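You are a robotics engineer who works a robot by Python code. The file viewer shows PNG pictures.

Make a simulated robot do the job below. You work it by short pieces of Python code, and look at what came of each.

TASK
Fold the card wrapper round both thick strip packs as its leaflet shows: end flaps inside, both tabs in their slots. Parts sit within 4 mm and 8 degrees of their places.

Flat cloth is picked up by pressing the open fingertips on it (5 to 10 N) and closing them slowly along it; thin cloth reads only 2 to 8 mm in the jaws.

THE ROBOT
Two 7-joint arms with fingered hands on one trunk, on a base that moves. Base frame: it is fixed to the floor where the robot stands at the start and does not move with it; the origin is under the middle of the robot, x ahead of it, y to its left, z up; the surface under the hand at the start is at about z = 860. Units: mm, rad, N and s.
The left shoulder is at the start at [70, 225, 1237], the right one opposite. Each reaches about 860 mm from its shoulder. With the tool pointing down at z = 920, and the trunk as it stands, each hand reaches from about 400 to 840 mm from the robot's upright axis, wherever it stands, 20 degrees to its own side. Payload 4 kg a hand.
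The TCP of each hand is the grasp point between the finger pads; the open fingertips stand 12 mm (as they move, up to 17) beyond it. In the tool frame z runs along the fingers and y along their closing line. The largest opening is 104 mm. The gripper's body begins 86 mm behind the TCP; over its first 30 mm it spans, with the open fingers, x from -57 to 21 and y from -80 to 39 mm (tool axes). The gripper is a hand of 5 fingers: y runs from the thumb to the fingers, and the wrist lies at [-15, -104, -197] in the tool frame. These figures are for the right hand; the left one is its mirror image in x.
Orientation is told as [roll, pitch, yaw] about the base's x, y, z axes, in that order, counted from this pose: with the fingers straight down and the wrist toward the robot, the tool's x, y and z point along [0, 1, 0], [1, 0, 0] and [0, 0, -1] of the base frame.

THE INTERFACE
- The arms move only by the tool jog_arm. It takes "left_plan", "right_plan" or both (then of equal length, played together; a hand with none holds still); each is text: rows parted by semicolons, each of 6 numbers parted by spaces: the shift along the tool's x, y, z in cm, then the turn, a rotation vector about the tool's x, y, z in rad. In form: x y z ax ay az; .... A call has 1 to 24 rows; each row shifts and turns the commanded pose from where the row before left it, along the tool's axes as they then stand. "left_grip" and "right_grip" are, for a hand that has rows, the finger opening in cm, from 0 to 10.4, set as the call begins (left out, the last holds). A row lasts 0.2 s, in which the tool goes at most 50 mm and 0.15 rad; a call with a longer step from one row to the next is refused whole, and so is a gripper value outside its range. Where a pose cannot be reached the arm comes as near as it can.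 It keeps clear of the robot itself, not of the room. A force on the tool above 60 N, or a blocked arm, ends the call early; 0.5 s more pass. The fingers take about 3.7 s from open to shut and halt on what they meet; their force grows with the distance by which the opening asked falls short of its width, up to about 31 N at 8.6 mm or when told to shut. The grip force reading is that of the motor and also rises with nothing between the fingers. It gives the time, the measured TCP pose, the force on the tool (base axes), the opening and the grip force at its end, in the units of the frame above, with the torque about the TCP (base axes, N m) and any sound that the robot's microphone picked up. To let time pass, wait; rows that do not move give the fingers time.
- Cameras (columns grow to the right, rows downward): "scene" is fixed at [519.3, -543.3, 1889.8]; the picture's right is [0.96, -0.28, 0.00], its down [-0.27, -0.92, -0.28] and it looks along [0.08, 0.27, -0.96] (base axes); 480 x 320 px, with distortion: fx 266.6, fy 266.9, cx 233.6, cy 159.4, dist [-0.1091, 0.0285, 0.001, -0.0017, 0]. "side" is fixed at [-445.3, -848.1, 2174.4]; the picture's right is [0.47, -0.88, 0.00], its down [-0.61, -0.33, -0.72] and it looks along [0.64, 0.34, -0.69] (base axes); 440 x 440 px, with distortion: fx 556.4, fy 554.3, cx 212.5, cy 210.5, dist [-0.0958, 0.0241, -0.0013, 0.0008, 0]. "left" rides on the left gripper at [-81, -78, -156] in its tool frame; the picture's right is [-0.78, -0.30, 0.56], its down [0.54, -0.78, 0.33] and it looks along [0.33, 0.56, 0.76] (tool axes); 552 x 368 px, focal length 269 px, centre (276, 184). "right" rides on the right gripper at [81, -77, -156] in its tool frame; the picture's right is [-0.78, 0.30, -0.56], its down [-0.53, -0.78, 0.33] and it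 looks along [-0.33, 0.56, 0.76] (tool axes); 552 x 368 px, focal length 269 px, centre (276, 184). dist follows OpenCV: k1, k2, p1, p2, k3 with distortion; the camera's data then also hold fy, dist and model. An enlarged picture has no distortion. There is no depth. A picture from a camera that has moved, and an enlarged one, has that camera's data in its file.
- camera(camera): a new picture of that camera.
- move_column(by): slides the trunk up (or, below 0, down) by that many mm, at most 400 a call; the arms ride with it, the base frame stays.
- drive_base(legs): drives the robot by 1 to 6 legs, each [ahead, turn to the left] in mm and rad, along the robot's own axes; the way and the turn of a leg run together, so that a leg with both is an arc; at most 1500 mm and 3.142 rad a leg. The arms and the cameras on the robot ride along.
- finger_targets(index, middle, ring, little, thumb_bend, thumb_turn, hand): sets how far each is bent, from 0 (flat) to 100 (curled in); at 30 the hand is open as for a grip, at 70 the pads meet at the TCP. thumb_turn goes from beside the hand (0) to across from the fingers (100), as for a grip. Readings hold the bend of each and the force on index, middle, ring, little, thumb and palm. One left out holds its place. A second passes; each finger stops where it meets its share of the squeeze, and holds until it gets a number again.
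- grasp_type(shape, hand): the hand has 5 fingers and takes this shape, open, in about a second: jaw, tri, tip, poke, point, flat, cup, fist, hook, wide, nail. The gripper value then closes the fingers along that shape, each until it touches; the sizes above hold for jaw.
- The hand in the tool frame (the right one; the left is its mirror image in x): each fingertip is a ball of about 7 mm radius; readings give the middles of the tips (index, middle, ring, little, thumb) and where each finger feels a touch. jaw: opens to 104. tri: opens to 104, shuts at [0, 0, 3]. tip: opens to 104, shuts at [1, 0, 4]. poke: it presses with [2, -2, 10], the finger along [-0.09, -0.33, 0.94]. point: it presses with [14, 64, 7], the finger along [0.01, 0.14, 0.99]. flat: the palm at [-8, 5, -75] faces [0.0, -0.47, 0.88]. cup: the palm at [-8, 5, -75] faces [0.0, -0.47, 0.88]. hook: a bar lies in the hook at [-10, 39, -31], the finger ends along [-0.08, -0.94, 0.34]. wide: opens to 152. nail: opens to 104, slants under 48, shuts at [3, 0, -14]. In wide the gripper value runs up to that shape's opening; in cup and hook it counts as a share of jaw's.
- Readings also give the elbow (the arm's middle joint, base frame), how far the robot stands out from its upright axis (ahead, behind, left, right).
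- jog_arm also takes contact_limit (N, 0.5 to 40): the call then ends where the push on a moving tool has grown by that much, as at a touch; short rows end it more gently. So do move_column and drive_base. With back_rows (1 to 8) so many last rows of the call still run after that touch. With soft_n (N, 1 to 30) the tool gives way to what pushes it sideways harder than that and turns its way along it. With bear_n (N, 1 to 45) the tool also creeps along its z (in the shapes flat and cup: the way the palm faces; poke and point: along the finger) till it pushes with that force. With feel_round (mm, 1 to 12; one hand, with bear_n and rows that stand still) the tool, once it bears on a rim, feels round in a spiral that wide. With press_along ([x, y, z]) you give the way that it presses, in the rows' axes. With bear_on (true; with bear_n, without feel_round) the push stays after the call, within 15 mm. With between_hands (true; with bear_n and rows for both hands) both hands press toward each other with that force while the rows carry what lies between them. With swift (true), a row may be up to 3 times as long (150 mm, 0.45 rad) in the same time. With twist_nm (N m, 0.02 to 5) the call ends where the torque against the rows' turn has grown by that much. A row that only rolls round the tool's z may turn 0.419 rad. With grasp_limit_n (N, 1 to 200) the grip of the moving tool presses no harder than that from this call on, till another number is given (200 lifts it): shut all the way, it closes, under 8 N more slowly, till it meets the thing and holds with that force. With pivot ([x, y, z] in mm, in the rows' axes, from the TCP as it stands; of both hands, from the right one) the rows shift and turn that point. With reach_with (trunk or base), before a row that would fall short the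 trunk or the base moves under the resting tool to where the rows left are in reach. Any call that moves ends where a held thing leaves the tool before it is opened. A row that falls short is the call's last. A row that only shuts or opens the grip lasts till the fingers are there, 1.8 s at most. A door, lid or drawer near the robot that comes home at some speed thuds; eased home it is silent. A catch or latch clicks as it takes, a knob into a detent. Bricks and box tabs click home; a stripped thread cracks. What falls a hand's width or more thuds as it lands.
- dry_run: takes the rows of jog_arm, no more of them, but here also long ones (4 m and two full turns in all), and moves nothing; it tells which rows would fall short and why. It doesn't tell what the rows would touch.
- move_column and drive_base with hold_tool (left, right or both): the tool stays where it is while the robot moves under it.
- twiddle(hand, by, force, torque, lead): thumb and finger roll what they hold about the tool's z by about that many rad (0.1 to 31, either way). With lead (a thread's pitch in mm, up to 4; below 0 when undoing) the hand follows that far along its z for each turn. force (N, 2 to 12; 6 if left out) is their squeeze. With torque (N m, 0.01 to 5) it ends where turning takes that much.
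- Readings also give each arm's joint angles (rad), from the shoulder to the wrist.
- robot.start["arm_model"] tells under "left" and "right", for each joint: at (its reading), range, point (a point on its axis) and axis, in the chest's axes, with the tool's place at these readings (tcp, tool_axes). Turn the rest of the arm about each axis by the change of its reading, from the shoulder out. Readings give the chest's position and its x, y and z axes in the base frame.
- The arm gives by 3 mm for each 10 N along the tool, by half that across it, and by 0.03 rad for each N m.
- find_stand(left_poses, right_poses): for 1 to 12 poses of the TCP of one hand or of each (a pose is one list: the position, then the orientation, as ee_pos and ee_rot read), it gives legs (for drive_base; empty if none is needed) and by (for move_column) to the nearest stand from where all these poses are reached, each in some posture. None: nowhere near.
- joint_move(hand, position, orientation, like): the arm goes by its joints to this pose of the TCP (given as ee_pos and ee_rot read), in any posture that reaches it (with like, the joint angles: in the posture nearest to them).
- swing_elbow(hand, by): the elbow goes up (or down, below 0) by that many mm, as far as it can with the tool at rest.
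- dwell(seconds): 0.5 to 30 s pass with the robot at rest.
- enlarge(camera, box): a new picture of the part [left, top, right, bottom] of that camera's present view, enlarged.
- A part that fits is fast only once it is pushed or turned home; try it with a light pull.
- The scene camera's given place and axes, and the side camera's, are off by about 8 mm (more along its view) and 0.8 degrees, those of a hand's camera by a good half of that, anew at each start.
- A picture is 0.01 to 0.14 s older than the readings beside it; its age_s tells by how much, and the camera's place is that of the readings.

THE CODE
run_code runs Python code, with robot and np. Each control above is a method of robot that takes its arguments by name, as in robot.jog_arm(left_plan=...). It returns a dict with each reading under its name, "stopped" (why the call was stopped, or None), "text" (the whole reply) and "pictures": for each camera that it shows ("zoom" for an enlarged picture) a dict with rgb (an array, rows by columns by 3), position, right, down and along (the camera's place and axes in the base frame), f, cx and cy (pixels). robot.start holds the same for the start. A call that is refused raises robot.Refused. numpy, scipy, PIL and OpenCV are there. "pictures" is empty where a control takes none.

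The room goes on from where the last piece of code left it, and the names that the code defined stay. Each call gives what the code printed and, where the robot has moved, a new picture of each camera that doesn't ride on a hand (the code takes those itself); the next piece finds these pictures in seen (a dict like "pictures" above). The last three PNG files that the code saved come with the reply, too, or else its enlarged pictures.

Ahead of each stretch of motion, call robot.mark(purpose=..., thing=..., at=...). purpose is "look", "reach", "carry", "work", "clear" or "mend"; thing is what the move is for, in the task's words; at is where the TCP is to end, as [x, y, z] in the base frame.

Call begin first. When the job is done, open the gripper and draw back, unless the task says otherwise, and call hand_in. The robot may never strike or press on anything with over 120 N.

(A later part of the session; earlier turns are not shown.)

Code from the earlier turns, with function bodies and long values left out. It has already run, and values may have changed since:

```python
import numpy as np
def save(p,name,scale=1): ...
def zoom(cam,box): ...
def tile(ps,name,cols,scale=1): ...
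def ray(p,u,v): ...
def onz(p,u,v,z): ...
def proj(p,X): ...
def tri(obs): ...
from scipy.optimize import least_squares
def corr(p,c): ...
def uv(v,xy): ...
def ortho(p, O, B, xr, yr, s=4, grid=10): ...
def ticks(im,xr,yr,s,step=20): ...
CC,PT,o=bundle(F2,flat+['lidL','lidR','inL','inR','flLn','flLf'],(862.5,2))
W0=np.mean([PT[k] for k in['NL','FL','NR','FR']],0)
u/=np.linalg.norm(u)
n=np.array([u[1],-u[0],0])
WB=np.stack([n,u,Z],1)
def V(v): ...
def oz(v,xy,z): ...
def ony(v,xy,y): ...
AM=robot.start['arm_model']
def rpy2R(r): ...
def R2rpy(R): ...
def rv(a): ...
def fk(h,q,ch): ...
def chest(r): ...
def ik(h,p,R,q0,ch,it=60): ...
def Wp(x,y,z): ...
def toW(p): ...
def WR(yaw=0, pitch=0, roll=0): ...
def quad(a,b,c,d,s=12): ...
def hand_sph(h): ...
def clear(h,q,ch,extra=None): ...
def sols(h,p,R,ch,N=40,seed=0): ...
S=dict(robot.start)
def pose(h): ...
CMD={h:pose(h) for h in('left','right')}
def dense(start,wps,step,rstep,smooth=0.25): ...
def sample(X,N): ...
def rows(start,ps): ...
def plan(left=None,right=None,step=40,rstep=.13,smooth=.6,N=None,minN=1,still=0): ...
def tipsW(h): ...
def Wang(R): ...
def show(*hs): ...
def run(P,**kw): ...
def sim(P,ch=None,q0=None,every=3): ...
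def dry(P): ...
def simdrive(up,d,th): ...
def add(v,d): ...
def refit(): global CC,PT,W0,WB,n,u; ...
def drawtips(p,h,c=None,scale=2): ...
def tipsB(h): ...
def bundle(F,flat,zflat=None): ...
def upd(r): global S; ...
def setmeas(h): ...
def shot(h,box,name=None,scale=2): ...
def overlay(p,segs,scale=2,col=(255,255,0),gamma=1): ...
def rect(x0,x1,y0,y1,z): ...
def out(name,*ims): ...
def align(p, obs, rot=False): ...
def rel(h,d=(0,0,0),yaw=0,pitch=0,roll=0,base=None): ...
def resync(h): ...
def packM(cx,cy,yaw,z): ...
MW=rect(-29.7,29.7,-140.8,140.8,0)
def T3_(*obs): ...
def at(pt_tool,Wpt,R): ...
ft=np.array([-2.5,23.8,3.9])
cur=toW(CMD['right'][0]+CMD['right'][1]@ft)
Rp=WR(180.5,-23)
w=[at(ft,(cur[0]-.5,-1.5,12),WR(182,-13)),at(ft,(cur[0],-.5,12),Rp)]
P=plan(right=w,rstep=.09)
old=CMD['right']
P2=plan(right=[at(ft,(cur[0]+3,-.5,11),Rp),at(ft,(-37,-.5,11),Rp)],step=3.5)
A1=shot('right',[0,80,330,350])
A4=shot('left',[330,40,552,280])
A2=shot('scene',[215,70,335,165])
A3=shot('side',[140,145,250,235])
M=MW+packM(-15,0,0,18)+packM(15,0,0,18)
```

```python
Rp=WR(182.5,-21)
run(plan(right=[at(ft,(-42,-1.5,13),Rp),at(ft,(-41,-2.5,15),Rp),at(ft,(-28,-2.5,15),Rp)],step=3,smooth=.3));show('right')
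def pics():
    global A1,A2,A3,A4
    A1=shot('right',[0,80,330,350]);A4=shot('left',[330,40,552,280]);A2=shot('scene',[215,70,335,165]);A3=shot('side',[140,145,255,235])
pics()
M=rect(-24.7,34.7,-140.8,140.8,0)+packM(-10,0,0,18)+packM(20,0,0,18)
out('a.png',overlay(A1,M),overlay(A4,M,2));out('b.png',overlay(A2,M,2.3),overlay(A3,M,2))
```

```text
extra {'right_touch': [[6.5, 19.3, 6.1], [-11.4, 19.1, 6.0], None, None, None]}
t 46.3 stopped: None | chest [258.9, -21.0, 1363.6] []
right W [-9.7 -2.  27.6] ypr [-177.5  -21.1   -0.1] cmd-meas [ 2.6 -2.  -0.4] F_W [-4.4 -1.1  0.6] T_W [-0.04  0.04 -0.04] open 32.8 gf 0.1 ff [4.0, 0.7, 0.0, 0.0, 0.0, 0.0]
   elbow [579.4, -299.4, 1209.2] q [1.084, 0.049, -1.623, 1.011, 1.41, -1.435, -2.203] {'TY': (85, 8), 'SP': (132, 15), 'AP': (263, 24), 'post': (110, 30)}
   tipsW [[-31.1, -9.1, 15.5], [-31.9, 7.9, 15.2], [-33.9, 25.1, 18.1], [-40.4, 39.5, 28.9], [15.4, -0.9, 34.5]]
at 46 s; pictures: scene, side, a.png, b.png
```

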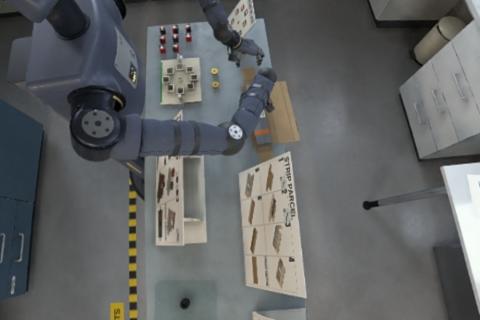

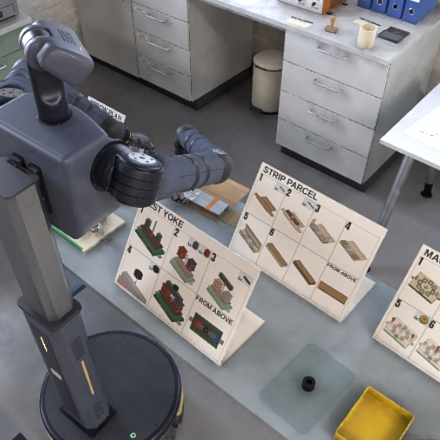

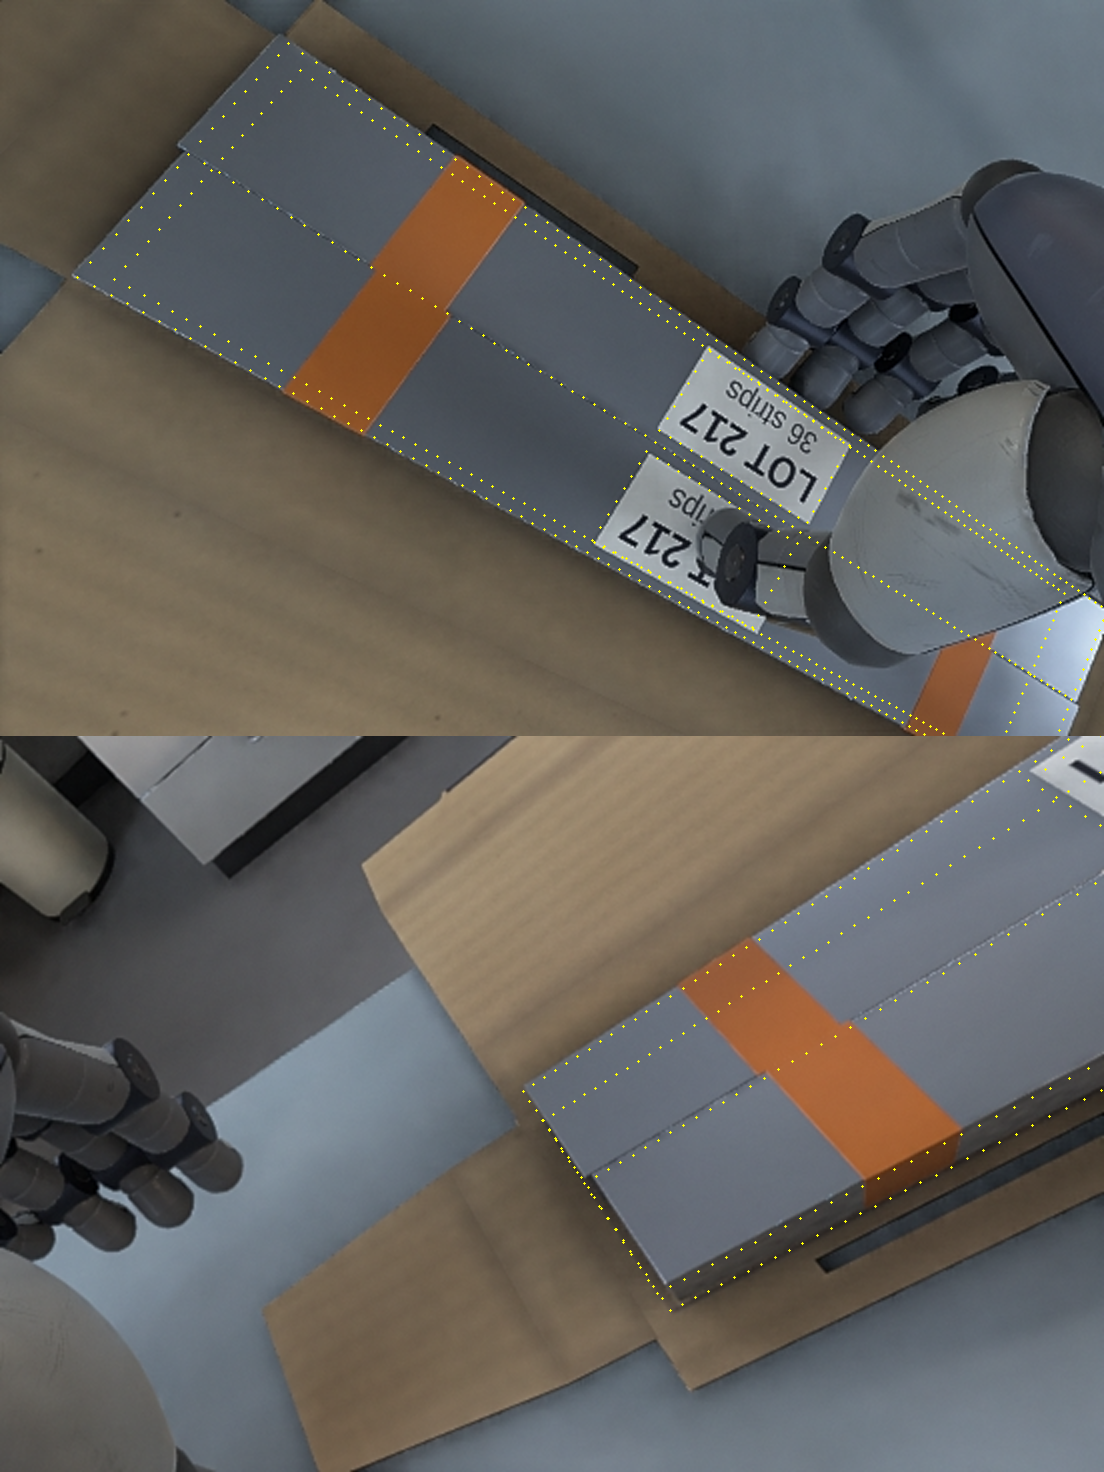

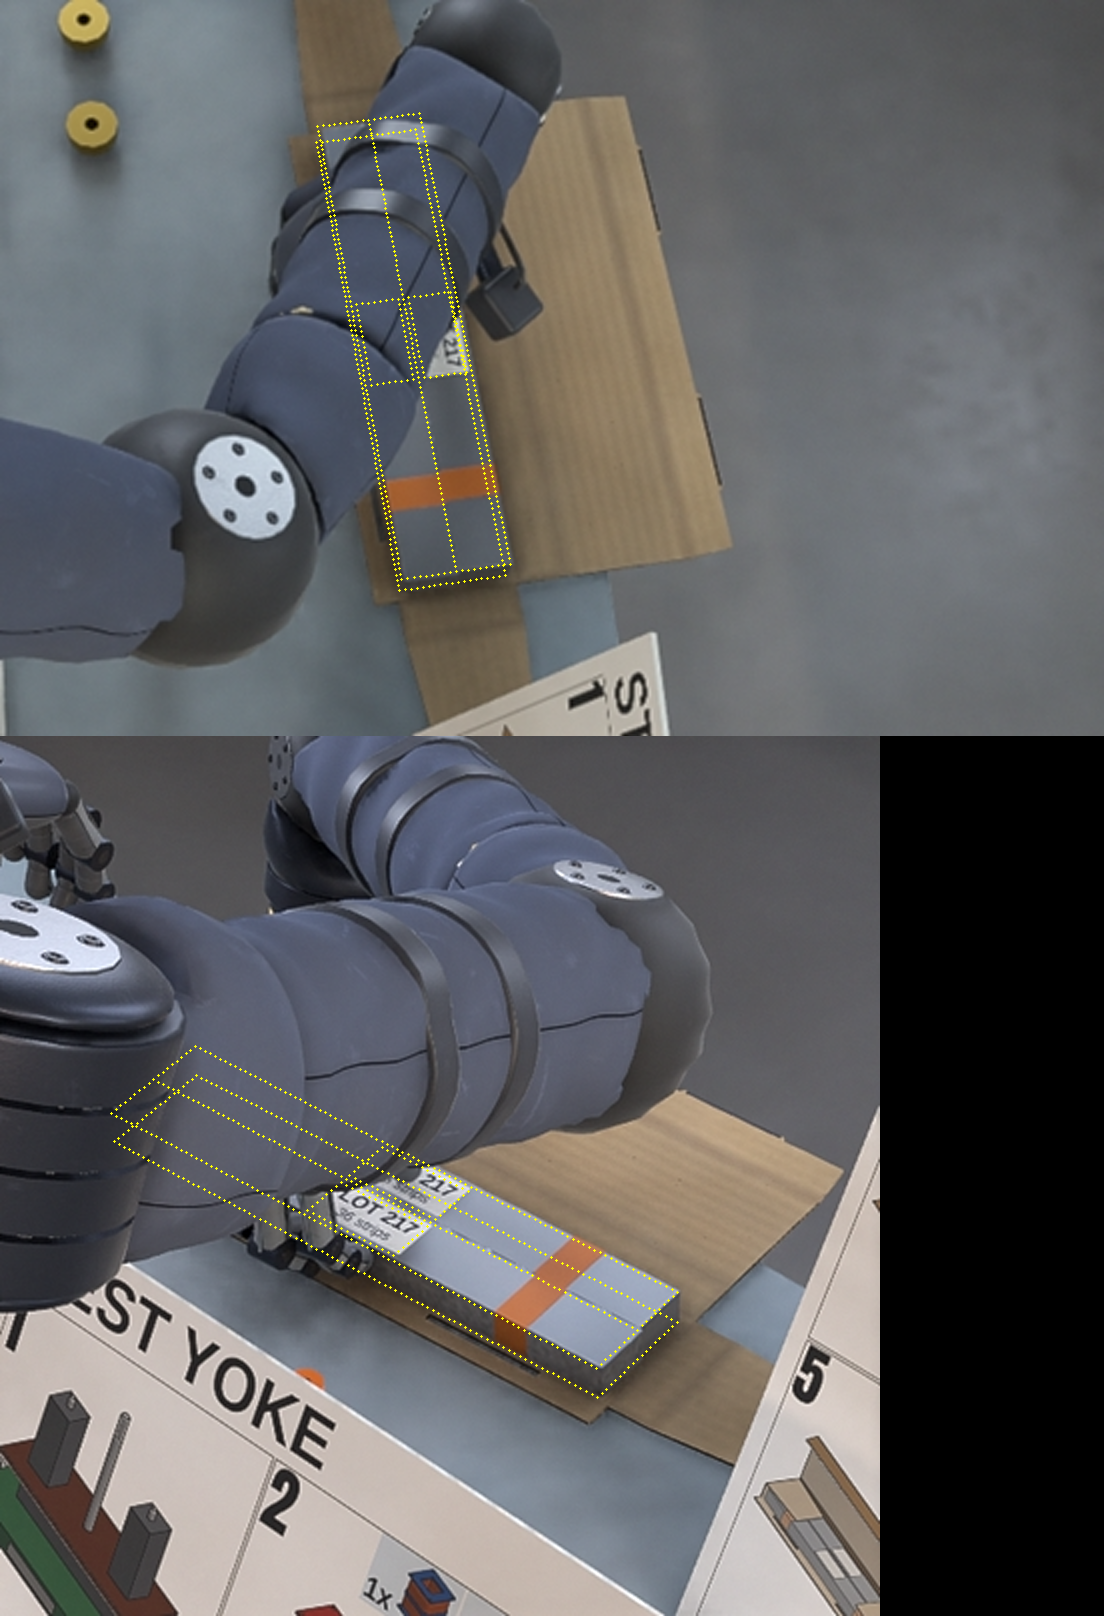

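```python
P=plan(right=[rel('right',(-8,0,14)),(Wp(-25,-30,90),WR(160,-10)),(Wp(-15,-110,120),WR(80,0,-5)),(Wp(0,-160,100),WR(25,0,-18)),(Wp(6,-205,60),WR(0,0,-25))],rstep=.14,smooth=.5)
sim(P,every=2);dry(P)
```

```text
right 0 [-16.  -9.  50.] [ 1.11  0.11 -1.58  1.1   1.46 -1.47 -2.12] 0.0 [ 580. -317. 1216.] {'TY': (91, 8), 'SP': (124, 16), 'AP': (274, 27), 'post': (106, 30)}
right 2 [-23. -25.  81.] [ 1.11  0.21 -1.48  1.16  1.59 -1.5  -1.97] 0.0 [ 573. -350. 1219.] {'TY': (94, 8), 'SP': (104, 17), 'AP': (290, 29), 'post': (111, 30)}
right 4 [-24. -41.  94.] [ 1.09  0.31 -1.41  1.24  1.63 -1.44 -1.76] 0.0 [ 559. -381. 1217.] {'TY': (91, 8), 'SP': (85, 18), 'AP': (303, 29), 'post': (117, 30)}
right 6 [-22. -57. 100.] [ 1.06  0.41 -1.37  1.34  1.63 -1.34 -1.53] 0.0 [ 542. -410. 1215.] {'TY': (87, 8), 'SP': (72, 19), 'AP': (317, 29), 'post': (122, 30)}
right 8 [-20. -73. 106.] [ 1.03  0.51 -1.33  1.44  1.61 -1.23 -1.28] 0.0 [ 523. -437. 1214.] {'TY': (82, 9), 'SP': (63, 20), 'AP': (335, 29), 'post': (129, 30)}
right 10 [-18. -89. 112.] [ 1.    0.6  -1.31  1.53  1.55 -1.12 -1.01] 0.0 [ 503. -461. 1216.] {'TY': (77, 9), 'SP': (59, 22), 'AP': (357, 29), 'post': (138, 30)}
right 12 [ -16. -105.  118.] [ 0.98  0.68 -1.3   1.63  1.45 -1.02 -0.71] 0.0 [ 483. -481. 1219.] {'TY': (74, 10), 'SP': (56, 24), 'AP': (381, 30), 'post': (148, 30)}
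right 14 [ -12. -120.  116.] [ 0.96  0.74 -1.31  1.74  1.21 -0.95 -0.32] 0.0 [ 468. -495. 1222.] {'TY': (70, 10), 'SP': (64, 25), 'AP': (393, 30), 'post': (146, 32)}
right 16 [  -8. -134.  111.] [ 0.93  0.76 -1.32  1.82  0.9  -0.99  0.09] 0.0 [ 460. -497. 1216.] {'TY': (62, 11), 'SP': (70, 26), 'AP': (404, 30), 'post': (139, 32)}
right 18 [  -4. -148.  105.] [ 0.88  0.73 -1.31  1.87  0.63 -1.13  0.43] 0.0 [ 458. -491. 1204.] {'TY': (50, 11), 'SP': (71, 26), 'AP': (416, 30), 'post': (132, 32)}
right 20 [   0. -164.   96.] [ 0.83  0.69 -1.3   1.86  0.42 -1.3   0.7 ] 0.0 [ 459. -479. 1188.] {'TY': (37, 11), 'SP': (65, 27), 'AP': (395, 34), 'post': (127, 32)}
right 22 [   4. -191.   72.] [ 0.76  0.64 -1.32  1.8   0.19 -1.43  0.92] 0.0 [ 455. -465. 1168.] {'TY': (19, 10), 'SP': (46, 27), 'AP': (375, 34), 'post': (106, 33)}
right 23 [   6. -205.   60.] [ 0.74  0.61 -1.32  1.75  0.1  -1.5   1.03] 0.0 [ 454. -456. 1158.] {'TY': (10, 10), 'SP': (38, 27), 'AP': (368, 34), 'post': (97, 34)}
['every row is in reach']
at 46 s; pictures: scene, side
```

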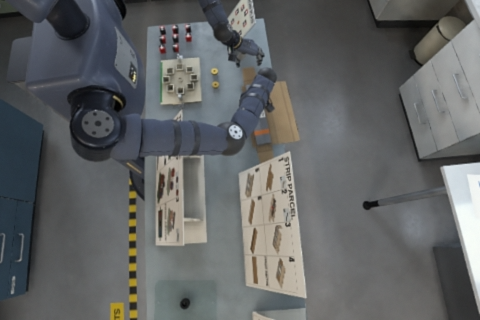

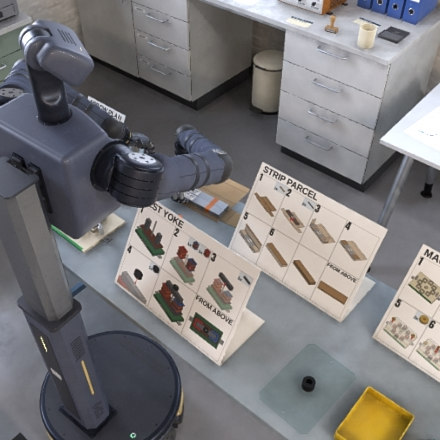

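```python
ch=chest(S)
P=plan(right=[rel('right',(-8,0,14)),(Wp(-25,-35,100),WR(165,-10))],rstep=.14,smooth=.4)
q0=np.array(S['right_joint angles'])
for p,R in P['right']: q0,e,a=ik('right',p,R,q0,ch)
wait=(Wp(6,-195,70),WR(0,0,-25))
for seed in([1.3,.7,-2.0,1.75,.5,-1.3,.8],[1.5,.6,-2.3,1.75,.7,-1.2,.7]):
    qw,e,a=ik('right',*wait,seed,ch);print(qw,e,fk('right',qw,ch)[2][3])
    for t in np.linspace(0,1,7):
        q=q0+(qw-q0)*t;f=fk('right',q,ch);print(toW(f[0]).round(),Wang(f[1]).round(),clear('right',q,ch))
    old=CMD['right'];CMD['right']=wait
    sim(plan(right=[(Wp(6,-225,3),WR(0,0,-25)),(Wp(6,-190,75),WR(0,0,-65)),(Wp(6,-130,85),WR(0,0,-65)),(Wp(6,-190,75),WR(0,0,-10)),(Wp(6,-100,30),WR(0,0,0))]),ch,{'right':qw},every=3);CMD['right']=old
```

```text
[ 1.152  0.586 -1.842  1.768  0.359 -1.453  1.367] 0.019852802533185797 [ 519.976 -460.245 1243.014]
[-25. -35. 100.] [165. -10.  -0.] {'TY': (100, 8), 'SP': (102, 17), 'AP': (301, 29), 'post': (117, 30)}
[-20. -95.  87.] [139. -12. -25.] {'TY': (101, 8), 'SP': (99, 18), 'AP': (329, 27), 'post': (101, 30)}
[ -19. -141.   82.] [110.  -8. -44.] {'TY': (101, 8), 'SP': (97, 18), 'AP': (356, 24), 'post': (101, 30)}
[ -19. -173.   78.] [ 82.  -0. -52.] {'TY': (101, 8), 'SP': (71, 32), 'AP': (368, 24), 'post': (117, 30)}
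[ -15. -192.   72.] [ 53.   6. -50.] {'TY': (102, 8), 'SP': (58, 32), 'AP': (384, 24), 'post': (93, 33)}
[  -6. -199.   68.] [ 25.   7. -40.] {'TY': (103, 8), 'SP': (55, 32), 'AP': (367, 34), 'post': (89, 33)}
[   6. -195.   70.] [  0.  -0. -25.] {'TY': (103, 9), 'SP': (47, 27), 'AP': (359, 34), 'post': (107, 34)}
right 0 [   6. -211.   35.] [ 1.1   0.59 -1.87  1.69  0.3  -1.37  1.39] 0.0 [ 513. -460. 1230.] {'TY': (91, 9), 'SP': (37, 27), 'AP': (371, 34), 'post': (79, 34)}
right 3 [   6. -211.   31.] [ 1.09  0.42 -1.94  1.56  0.29 -1.59  1.31] 0.0 [ 539. -415. 1215.] {'TY': (86, 8), 'SP': (61, 32), 'AP': (345, 34), 'post': (69, 24)}
right 6 [   6. -189.   70.] [ 1.11  0.19 -2.02  1.39  0.32 -1.88  1.15] 0.0 [ 569. -346. 1210.] {'TY': (86, 8), 'SP': (90, 32), 'AP': (308, 34), 'post': (72, 25)}
right 9 [   6. -139.   83.] [ 1.12  0.12 -1.95  1.39  0.35 -1.9   1.15] 0.0 [ 577. -323. 1213.] {'TY': (89, 8), 'SP': (137, 32), 'AP': (262, 34), 'post': (95, 32)}
right 12 [   6. -163.   80.] [ 1.14  0.41 -1.83  1.67  0.36 -1.66  1.3 ] 0.0 [ 549. -411. 1228.] {'TY': (98, 8), 'SP': (93, 29), 'AP': (309, 34), 'post': (105, 32)}
right 15 [   6. -183.   74.] [ 1.1   0.68 -1.74  1.82  0.37 -1.3   1.39] 0.0 [ 495. -483. 1240.] {'TY': (95, 9), 'SP': (38, 27), 'AP': (375, 34), 'post': (122, 32)}
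right 18 [   6. -100.   30.] [ 0.99  0.55 -1.7   1.69  0.31 -1.11  1.54] 0.0 [ 505. -448. 1201.] {'TY': (66, 9), 'SP': (99, 26), 'AP': (329, 34), 'post': (88, 25)}
[ 1.314  0.531 -2.058  1.767  0.457 -1.391  1.512] 0.011531107138682405 [ 544.635 -449.618 1280.302]
[-25. -35. 100.] [165. -10.  -0.] {'TY': (100, 8), 'SP': (102, 17), 'AP': (301, 29), 'post': (117, 30)}
[-19. -93.  90.] [138. -12. -26.] {'TY': (106, 8), 'SP': (103, 18), 'AP': (326, 27), 'post': (103, 30)}
[ -17. -139.   88.] [109.  -8. -45.] {'TY': (112, 8), 'SP': (102, 32), 'AP': (350, 24), 'post': (104, 30)}
[ -15. -170.   85.] [ 80.  -0. -54.] {'TY': (118, 8), 'SP': (76, 32), 'AP': (361, 24), 'post': (121, 30)}
[ -12. -189.   78.] [ 51.   6. -51.] {'TY': (124, 8), 'SP': (62, 32), 'AP': (377, 24), 'post': (95, 33)}
[  -4. -197.   72.] [ 23.   6. -40.] {'TY': (129, 8), 'SP': (58, 32), 'AP': (363, 34), 'post': (92, 33)}
[   6. -195.   70.] [  0.  -0. -25.] {'TY': (134, 8), 'SP': (47, 27), 'AP': (359, 34), 'post': (107, 34)}
right 0 [   6. -211.   35.] [ 1.26  0.53 -2.09  1.69  0.4  -1.32  1.54] 0.0 [ 539. -449. 1264.] {'TY': (121, 8), 'SP': (37, 27), 'AP': (371, 34), 'post': (79, 34)}
right 3 [   6. -211.   31.] [ 1.22  0.36 -2.14  1.56  0.43 -1.53  1.45] 0.0 [ 564. -401. 1247.] {'TY': (113, 8), 'SP': (61, 32), 'AP': (345, 34), 'post': (69, 24)}
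right 6 [   6. -189.   70.] [ 1.22  0.13 -2.2   1.39  0.51 -1.83  1.28] 0.0 [ 589. -329. 1240.] {'TY': (111, 8), 'SP': (90, 32), 'AP': (308, 34), 'post': (72, 25)}
right 9 [   6. -139.   83.] [ 1.23  0.06 -2.13  1.39  0.55 -1.84  1.28] 0.0 [ 595. -307. 1245.] {'TY': (114, 7), 'SP': (137, 32), 'AP': (262, 34), 'post': (95, 32)}
right 12 [   6. -163.   80.] [ 1.29  0.35 -2.04  1.67  0.5  -1.6   1.44] 0.0 [ 573. -399. 1267.] {'TY': (128, 7), 'SP': (93, 29), 'AP': (309, 34), 'post': (105, 32)}
right 15 [   6. -183.   74.] [ 1.28  0.64 -1.97  1.82  0.43 -1.24  1.54] 0.0 [ 520. -477. 1278.] {'TY': (129, 8), 'SP': (38, 27), 'AP': (375, 34), 'post': (122, 32)}
right 18 [   6. -100.   30.] [ 1.14  0.52 -1.91  1.69  0.36 -1.06  1.69] 0.0 [ 530. -443. 1236.] {'TY': (100, 8), 'SP': (99, 26), 'AP': (329, 34), 'post': (88, 25)}
at 46 s; pictures: none, as the robot has not moved
```

```python
robot.mark(purpose='clear',thing='second thick strip pack',at=P['right'][-1][0].tolist())
run(P,right_grip=7.0)
robot.mark(purpose='reach',thing='end flaps',at=wait[0].tolist())
upd(robot.joint_move(hand='right',position=wait[0].tolist(),orientation=R2rpy(wait[1]).tolist(),like=qw.tolist()));CMD['right']=wait
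upd(robot.grasp_type(shape='nail',hand='left'));show();print(S['left_fingertips'],S['left_bend'])
A1=shot('right',None);A4=shot('left',None);A2=shot('scene',[205,60,345,170]);A3=shot('side',[140,145,255,245])
M=rect(-23.2,36.2,-140.8,140.8,0)+packM(-10,0,0,18)+packM(20,0,0,18)
out('a.png',overlay(A1,[]),overlay(A4,[],2));out('b.png',overlay(A2,[],2.3),overlay(A3,[],2))
```

```text
t 52.4 stopped: None | chest [261.2, -20.1, 1365.4] []
left W [  0.3 216.2  59.2] ypr [ 0.  -0.2  0.1] cmd-meas [ 1.4  0.1 -2.4] F_W [0.3 0.6 1.1] T_W [-0.03  0.04  0.  ] open 91.7 gf 0.1 ff [0.0, 0.1, 0.1, 0.0, 0.0, 0.1]
   elbow [618.8, 387.3, 1293.3] q [1.297, 0.85, -2.058, 1.854, -2.808, 0.894, -1.456] {'TY': (263, 34), 'SP': (374, 34), 'AP': (48, 27), 'post': (242, 34)}
   tipsW [[58.6, 216.3, 57.3], [-2.9, 225.4, 104.1], [-6.6, 239.3, 112.3], [-9.0, 252.9, 115.9], [-59.2, 217.4, 57.9]]
right W [   5.4 -195.9   70.2] ypr [  0.    0.3 -25. ] cmd-meas [ 0.6  0.9 -0.2] F_W [-0.2  0.9 -0.1] T_W [ 0.02 -0.01  0.  ] open 70.2 gf 0.0 ff [0.0, 0.0, 0.0, 0.0, 0.1, 0.0]
   elbow [535.8, -455.2, 1267.8] q [1.25, 0.557, -1.977, 1.766, 0.421, -1.415, 1.457] {'TY': (124, 8), 'SP': (48, 27), 'AP': (358, 34), 'post': (108, 34)}
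   tipsW [[48.2, -192.0, 63.5], [47.3, -207.6, 71.1], [47.3, -221.3, 81.4], [50.2, -229.2, 99.9], [-37.8, -197.8, 67.9]]
[[0.1, 58.3, 2.1], [9.3, -3.1, -44.9], [23.3, -6.8, -53.1], [36.9, -9.2, -56.7], [1.3, -59.5, 1.1]] [32.0, 92.0, 93.0, 93.0, 33.0, 98.0]
at 54 s; pictures: scene, side, a.png, b.png
```

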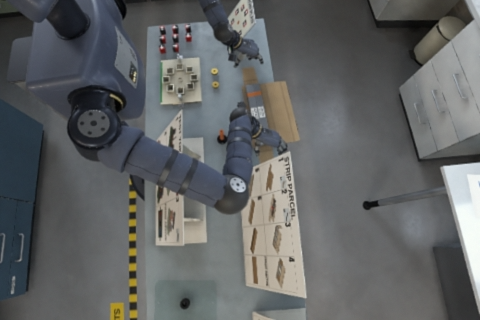

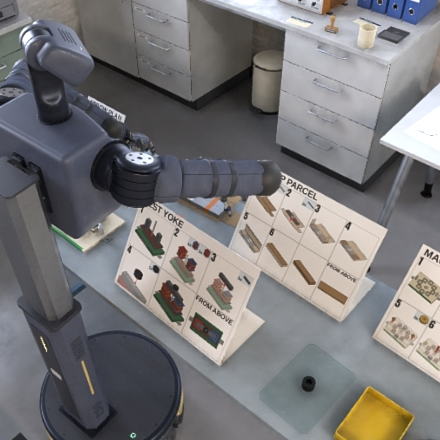

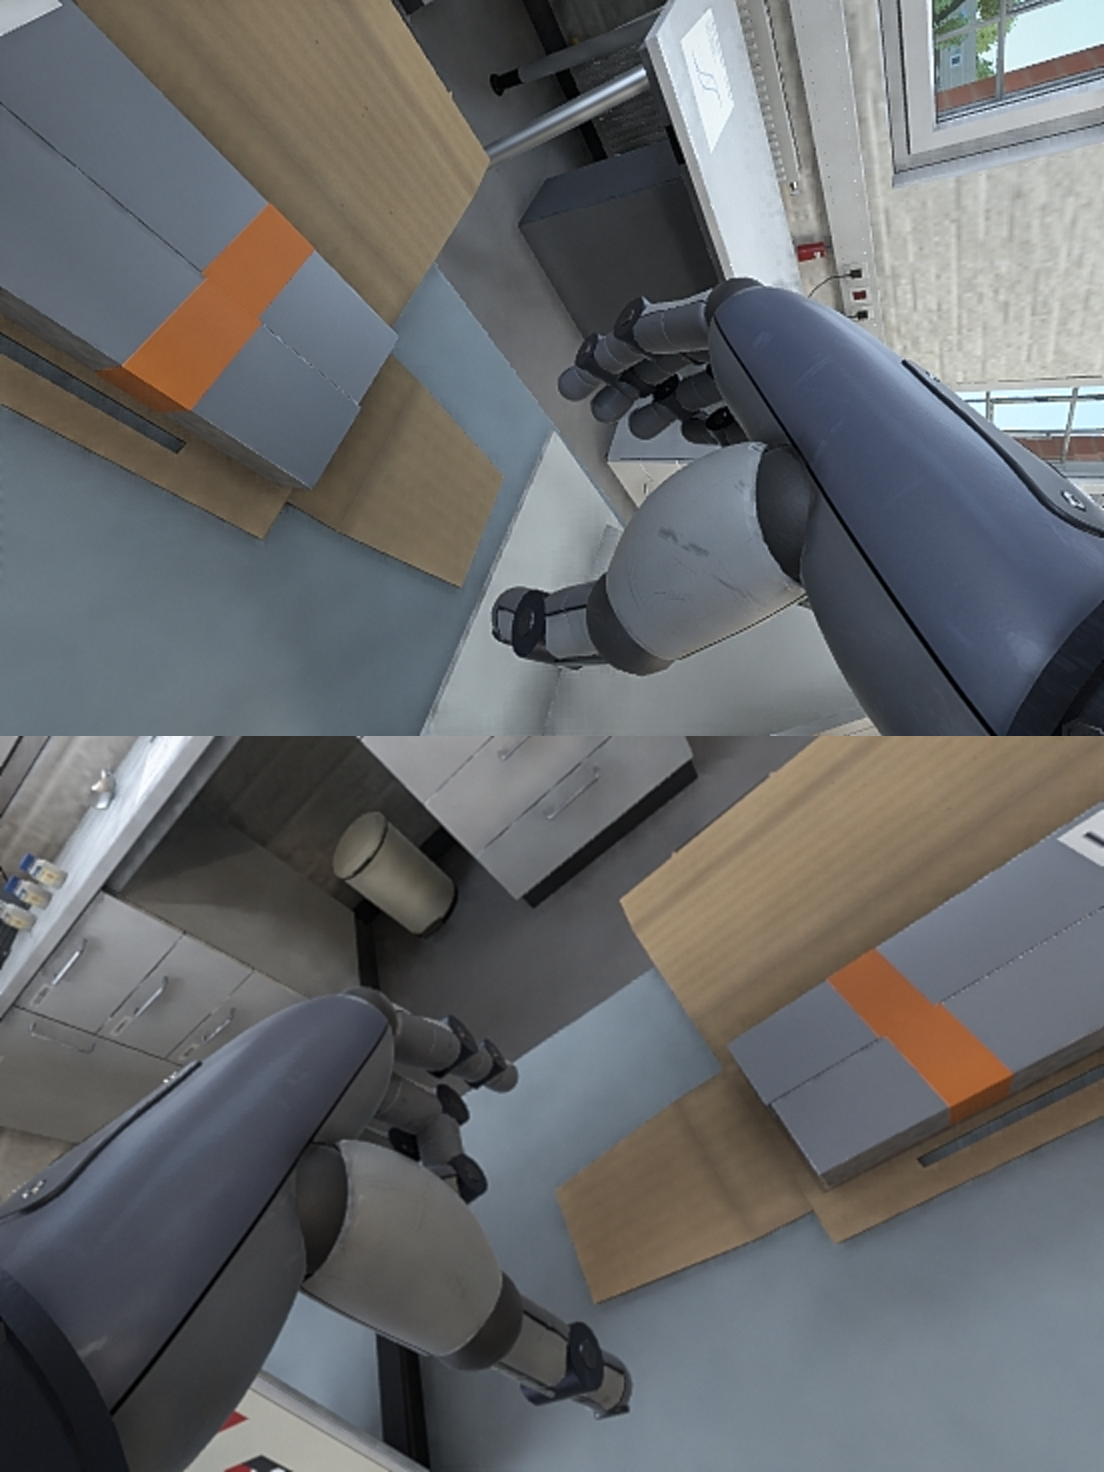

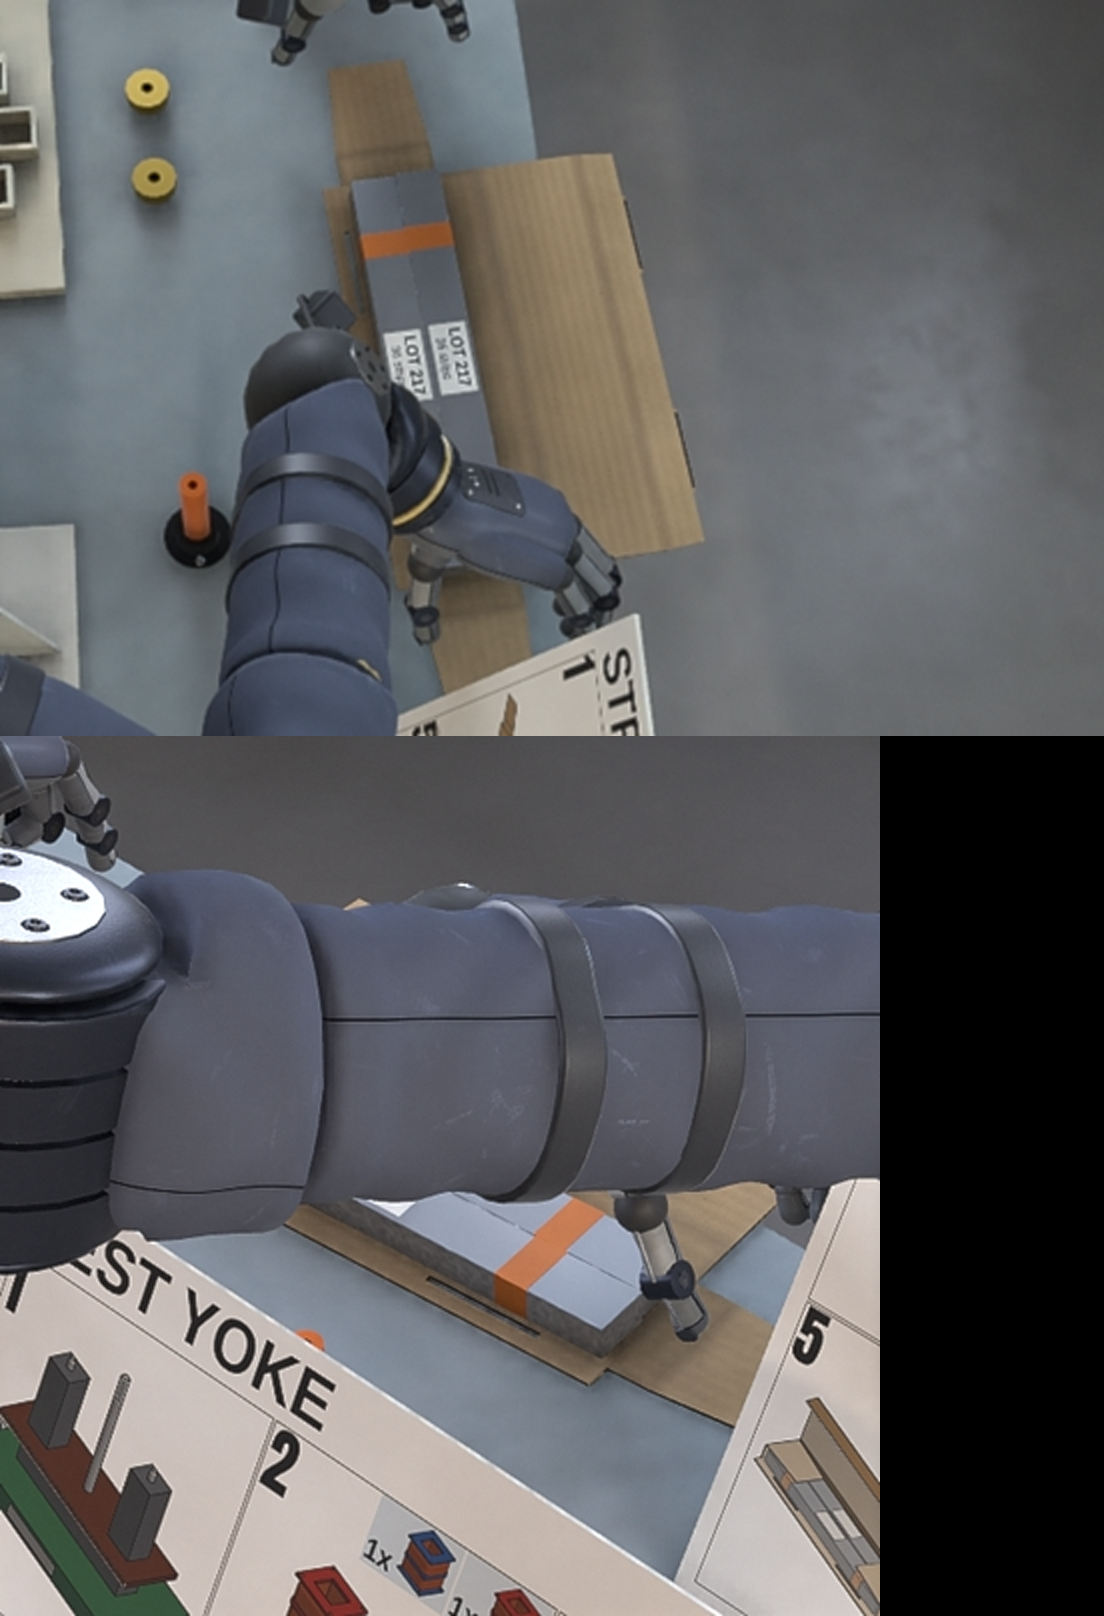

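```python
WM={k:toW(PT[k]) for k in['A','B','lidL','lidR','flLn','flLf','flRn','flRf','inL','inR','rootL','rootR','sL1','sL2','sR1','sR2']}
for k in WM: WM[k][2]=0
def fitW(obs,apply=True):
    global W0,WB,u,n
    def res(x):
        B=WB@rv([0,0,x[2]]);O=W0+WB@np.r_[x[:2],0]
        return np.concatenate([(onz(p,xy[0]/s,(xy[1]-oy)/s,W0[2])-(O+B@WM[k]))[:2]*w for p,s,oy,w,d in obs for k,xy in d.items()])
    o=least_squares(res,np.zeros(3));print('shift',o.x[:2],np.degrees(o.x[2]),res(o.x).round(1))
    if apply: W0=W0+WB@np.r_[o.x[:2],0];WB=WB@rv([0,0,o.x[2]]);n,u=WB[:,0],WB[:,1]
fitW([(A2,2.3,0,1,{'A':(323,190),'lidL':(611,153),'lidR':(705,541),'flLn':(328,69),'flLf':(403,60)}),(A3,2,736,1,{'B':(593,1384),'rootR':(607,1368)}),
 (A4,2,736,.6,{'A':(837,1243),'flLn':(595,1303),'flLf':(555,1189)}),(A1,2,0,.6,{'B':(263,538),'flRn':(459,586),'flRf':(503,478)})])
for p,s,oy,xy in[(A2,2.3,0,(351,180)),(A2,2.3,0,(438,170)),(A3,2,736,(602,1330)),(A1,2,0,(311,488)),(A1,2,0,(398,334)),(A4,2,736,(822,1175)),(A4,2,736,(728,1046))]: print(toW(onz(p,xy[0]/s,(xy[1]-oy)/s,W0[2]+18.2)).round(1))
CMD['left']=((CMD['left'][0]+pose('left')[0])/2,CMD['left'][1])
robot.mark(purpose='reach',thing='left end flap',at=Wp(0,226,3).tolist())
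run(plan(left=[(Wp(0,226,18),WR(0))],step=10,still=2),left_grip=6.0);show('left');print(S['left_fingertips'],S['left_bend'])
B1=shot('left',[200,150,340,243]);B2=shot('left',[230,240,370,333])
out('a.png',overlay(B1,[],gamma=.7),overlay(B2,[],gamma=.7))
```

```text
shift [ 6.02  -0.488] 0.27575796969718414 [ 0.5 -0.2 -0.   1.4  0.7  0.2  0.7  1.1 -0.1  0.4  1.1 -0.4 -0.   0.9 -0.6 -0.6 -0.3 -0.1  0.2 -0.4 -1.4 -1.1 -1.5 -1.2 -1.3 -2.1]
[-28.5 140.7  18.2]
[ 31.1 139.4  18.2]
[ -30.7 -141.7   18.2]
[ -32.9 -144.2   18.2]
[  28.3 -142.5   18.2]
[-30.4 137.3  18.2]
[ 29.8 138.7  18.2]
extra {'left_mean force': [0.5, -0.31, 0.26], 'right_mean force': [0.28, -0.02, -0.06]}
t 56.3 stopped: None | chest [260.2, -22.1, 1366.0] []
left W [  0.5 224.5  17.6] ypr [-0.3  0.1 -0.3] cmd-meas [-0.5  1.5  0.4] F_W [-0.3  0.4  0.3] T_W [ 0.04 -0.   -0.03] open 60.0 gf 0.2 ff [0.0, 0.0, 0.0, 0.0, 0.0, 0.1]
   elbow [594.4, 394.6, 1240.2] q [1.016, 0.867, -1.78, 1.731, -2.864, 0.845, -1.607] {'TY': (281, 34), 'SP': (378, 34), 'AP': (37, 27), 'post': (235, 34)}
   tipsW [[37.2, 224.7, 22.3], [-3.7, 233.5, 65.3], [-6.2, 250.1, 72.8], [-7.0, 260.6, 79.6], [-37.2, 225.2, 23.7]]
[[0.4, 36.7, -4.8], [8.7, -4.3, -47.7], [25.3, -6.9, -55.3], [35.7, -7.8, -62.2], [0.5, -37.7, -6.0]] [50.0, 93.0, 95.0, 96.0, 38.0, 100.0]
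at 56 s; pictures: scene, side, a.png
```

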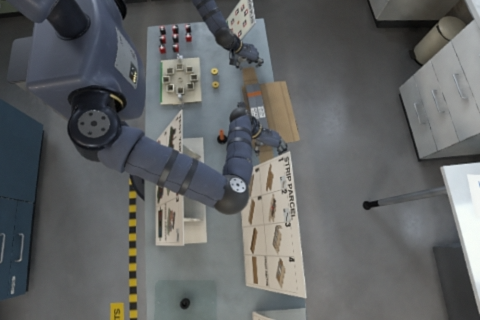

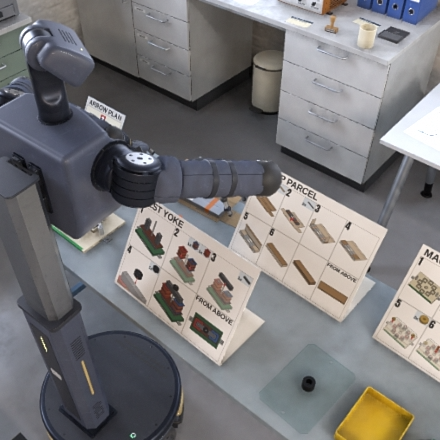

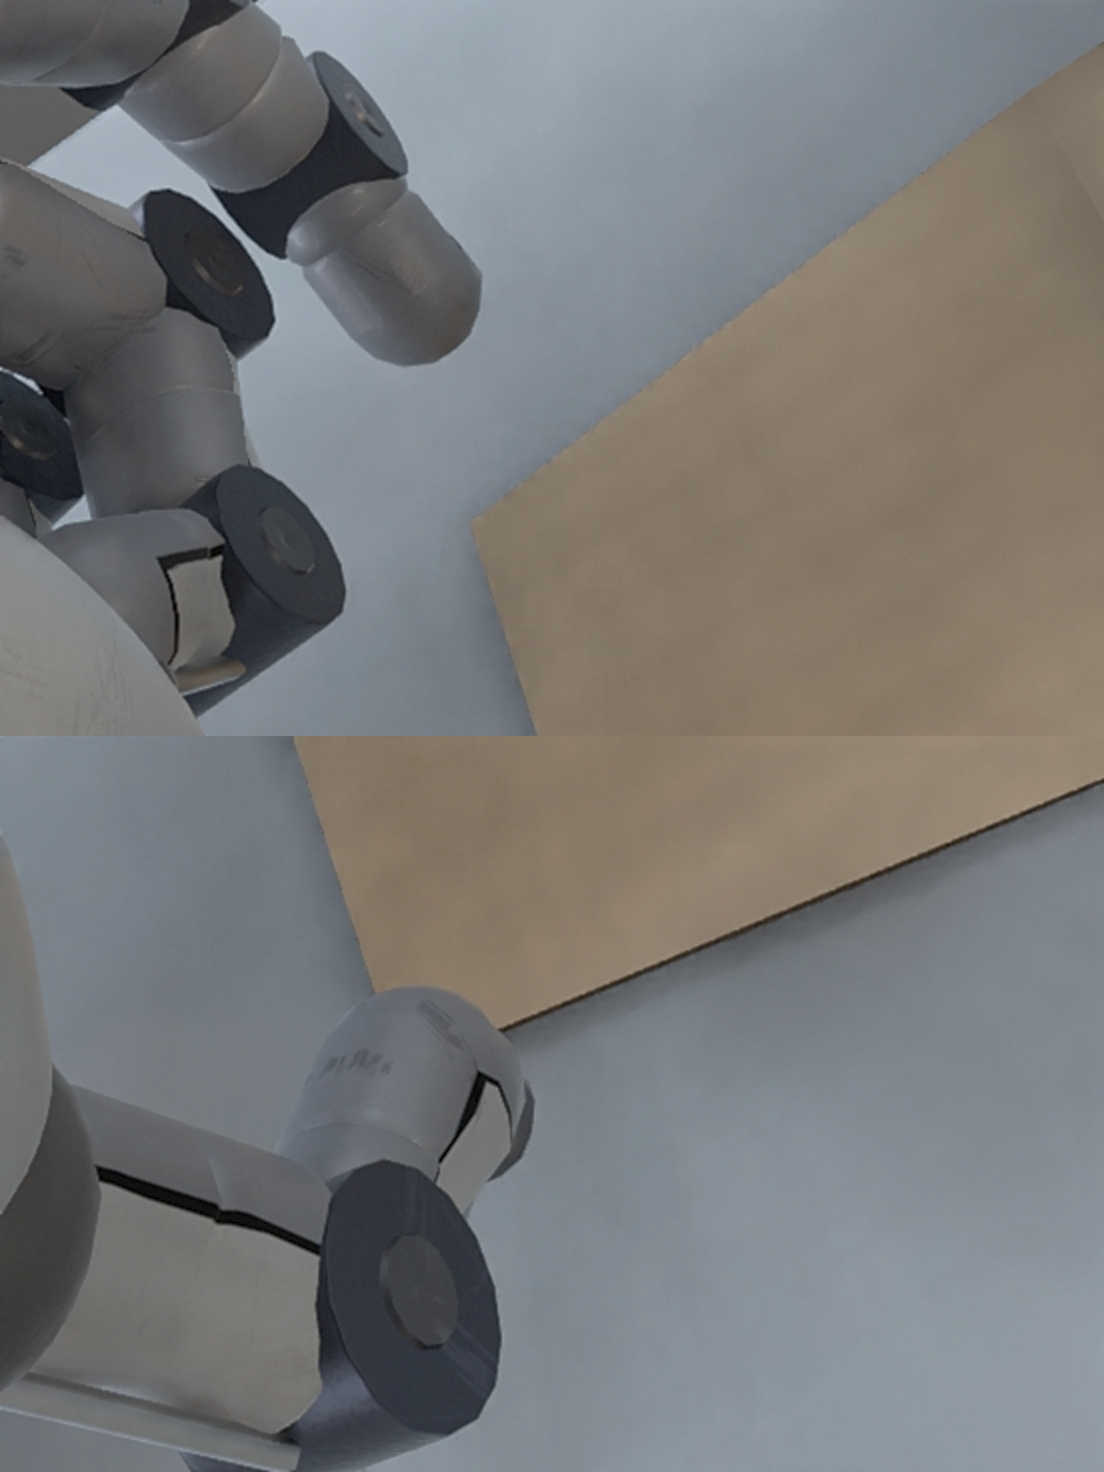

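```python
run(plan(left=[(Wp(0,226.5,3.5),WR(0))],step=5),left_grip=5.6,contact_limit=3);show('left')
run(plan(left=[CMD['left']],still=3),bear_n=3);show('left');print(S['left_fingertips'])
B1=shot('left',[200,150,340,243]);B2=shot('left',[230,240,370,333])
out('a.png',overlay(B1,[],gamma=.7),overlay(B2,[],gamma=.7))
```

```text
t 57.4 stopped: None | chest [259.8, -21.9, 1364.9] []
left W [ -0.5 226.5   4.6] ypr [-0.2  0.6 -0.4] cmd-meas [ 0.5  0.  -1.1] F_W [ 0.1  0.5 -0.2] T_W [ 0.01 -0.01 -0.01] open 55.0 gf 0.0 ff [0.0, 0.0, 0.0, 0.0, 0.0, 0.0]
   elbow [572.8, 397.4, 1211.6] q [0.845, 0.859, -1.573, 1.693, -2.864, 0.853, -1.742] {'TY': (285, 34), 'SP': (377, 34), 'AP': (38, 27), 'post': (230, 34)}
   tipsW [[33.5, 226.5, 12.4], [-4.1, 235.7, 52.4], [-7.2, 252.0, 60.7], [-8.0, 263.0, 67.7], [-35.1, 227.0, 13.8]]
extra {'left_mean force': [-0.23, 0.03, 0.11], 'left hand out of reach, approached as far as the arm can': 'row 4 (row 4: joint 5 at its end (1 is at the shoulder); short by 0.0 mm and 0.0 rad)', 'right_mean force': [-0.17, 0.1, -0.19]}
t 58.7 stopped: None | chest [259.6, -21.6, 1364.9] []
left W [  0.7 227.1   1.2] ypr [-0.3  1.  -0.3] cmd-meas [0. 0. 0.] F_W [-0.3 -0.2 -0.8] T_W [-0.01 -0.02  0.01] open 55.7 gf 0.0 ff [0.0, 0.0, 0.0, 0.0, 0.0, 0.0]
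   elbow [574.6, 392.3, 1212.3] q [0.843, 0.853, -1.576, 1.676, -2.859, 0.843, -1.747] {'TY': (288, 34), 'SP': (377, 34), 'AP': (37, 27), 'post': (230, 34)}
   tipsW [[35.4, 227.1, 8.4], [-1.2, 236.5, 47.6], [-5.6, 252.5, 57.4], [-5.9, 264.2, 63.1], [-34.1, 227.2, 10.0]]
[[0.1, 34.6, -7.8], [9.1, -2.7, -46.4], [25.1, -7.4, -56.2], [36.7, -7.8, -62.0], [-0.1, -34.9, -8.2]]
at 59 s; pictures: scene, side, a.png
```

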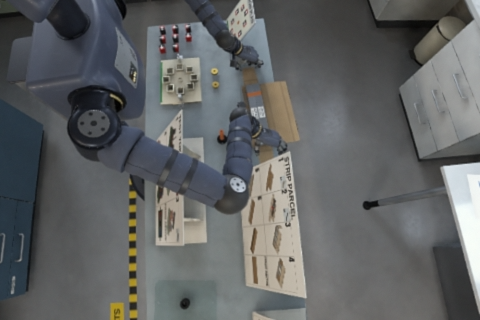

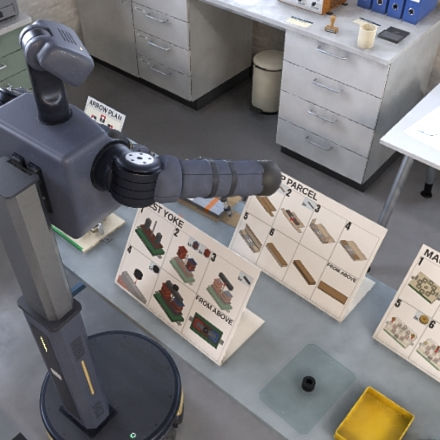

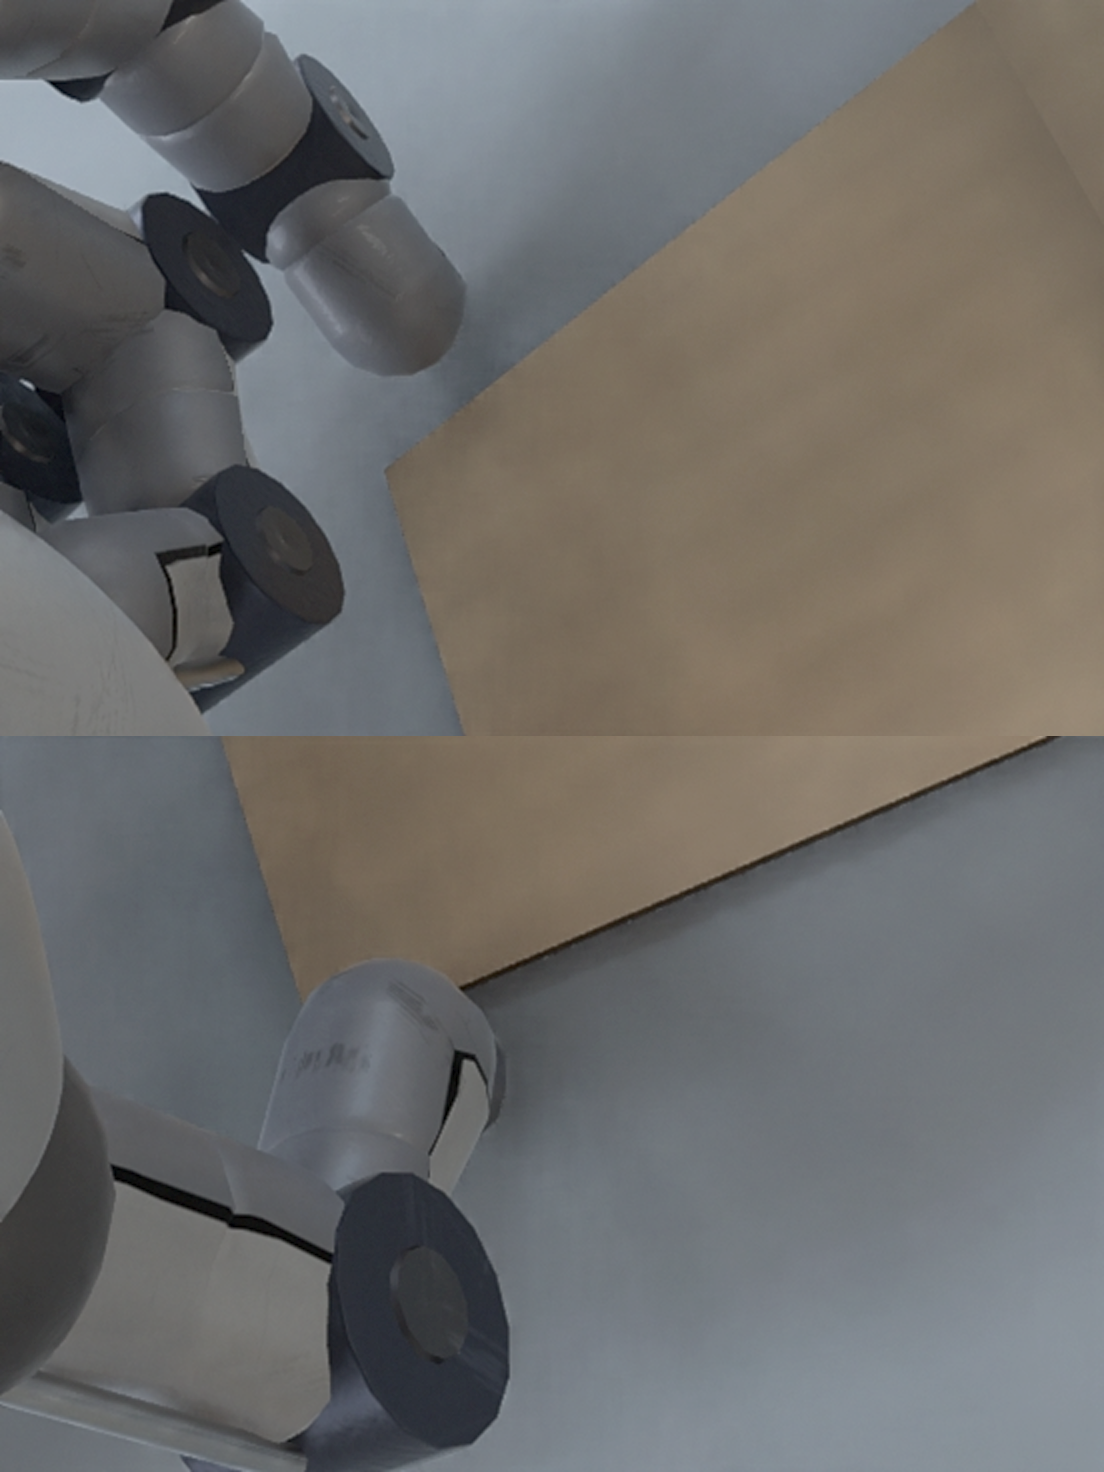

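```python
ch=chest(S);q=np.array(S['left_joint angles'])
for ypr in[(0,0,0),(0,0,8),(0,0,15),(5,0,0),(-5,0,0)]:
    qq=q.copy();AM['left']['range'][4][0]=-4
    qq,e,a=ik('left',Wp(0,228,-6),WR(*ypr),qq,ch);AM['left']['range'][4][0]=-2.86234
    print(ypr,qq,e)
for qq in sorted([x for x in sols('left',Wp(0,228,-6),WR(0),ch,80) if x[5]>0],key=lambda x:x[0]): print(qq,fk('left',qq,ch)[2][3].round())
```

```text
(0, 0, 0) [ 0.824  0.843 -1.572  1.658 -2.903  0.839 -1.721] 0.0002759052444971204
(0, 0, 8) [ 0.845  0.783 -1.601  1.659 -2.932  1.004 -1.756] 0.0208919217766385
(0, 0, 15) [ 0.861  0.724 -1.629  1.644 -2.957  1.139 -1.789] 0.0005025114707287308
(5, 0, 0) [ 0.807  0.825 -1.55   1.662 -2.917  0.915 -1.653] 0.003854597797900327
(-5, 0, 0) [ 0.843  0.859 -1.596  1.65  -2.881  0.762 -1.795] 0.0014083154553201271
at 59 s; pictures: none, as the robot has not moved
```

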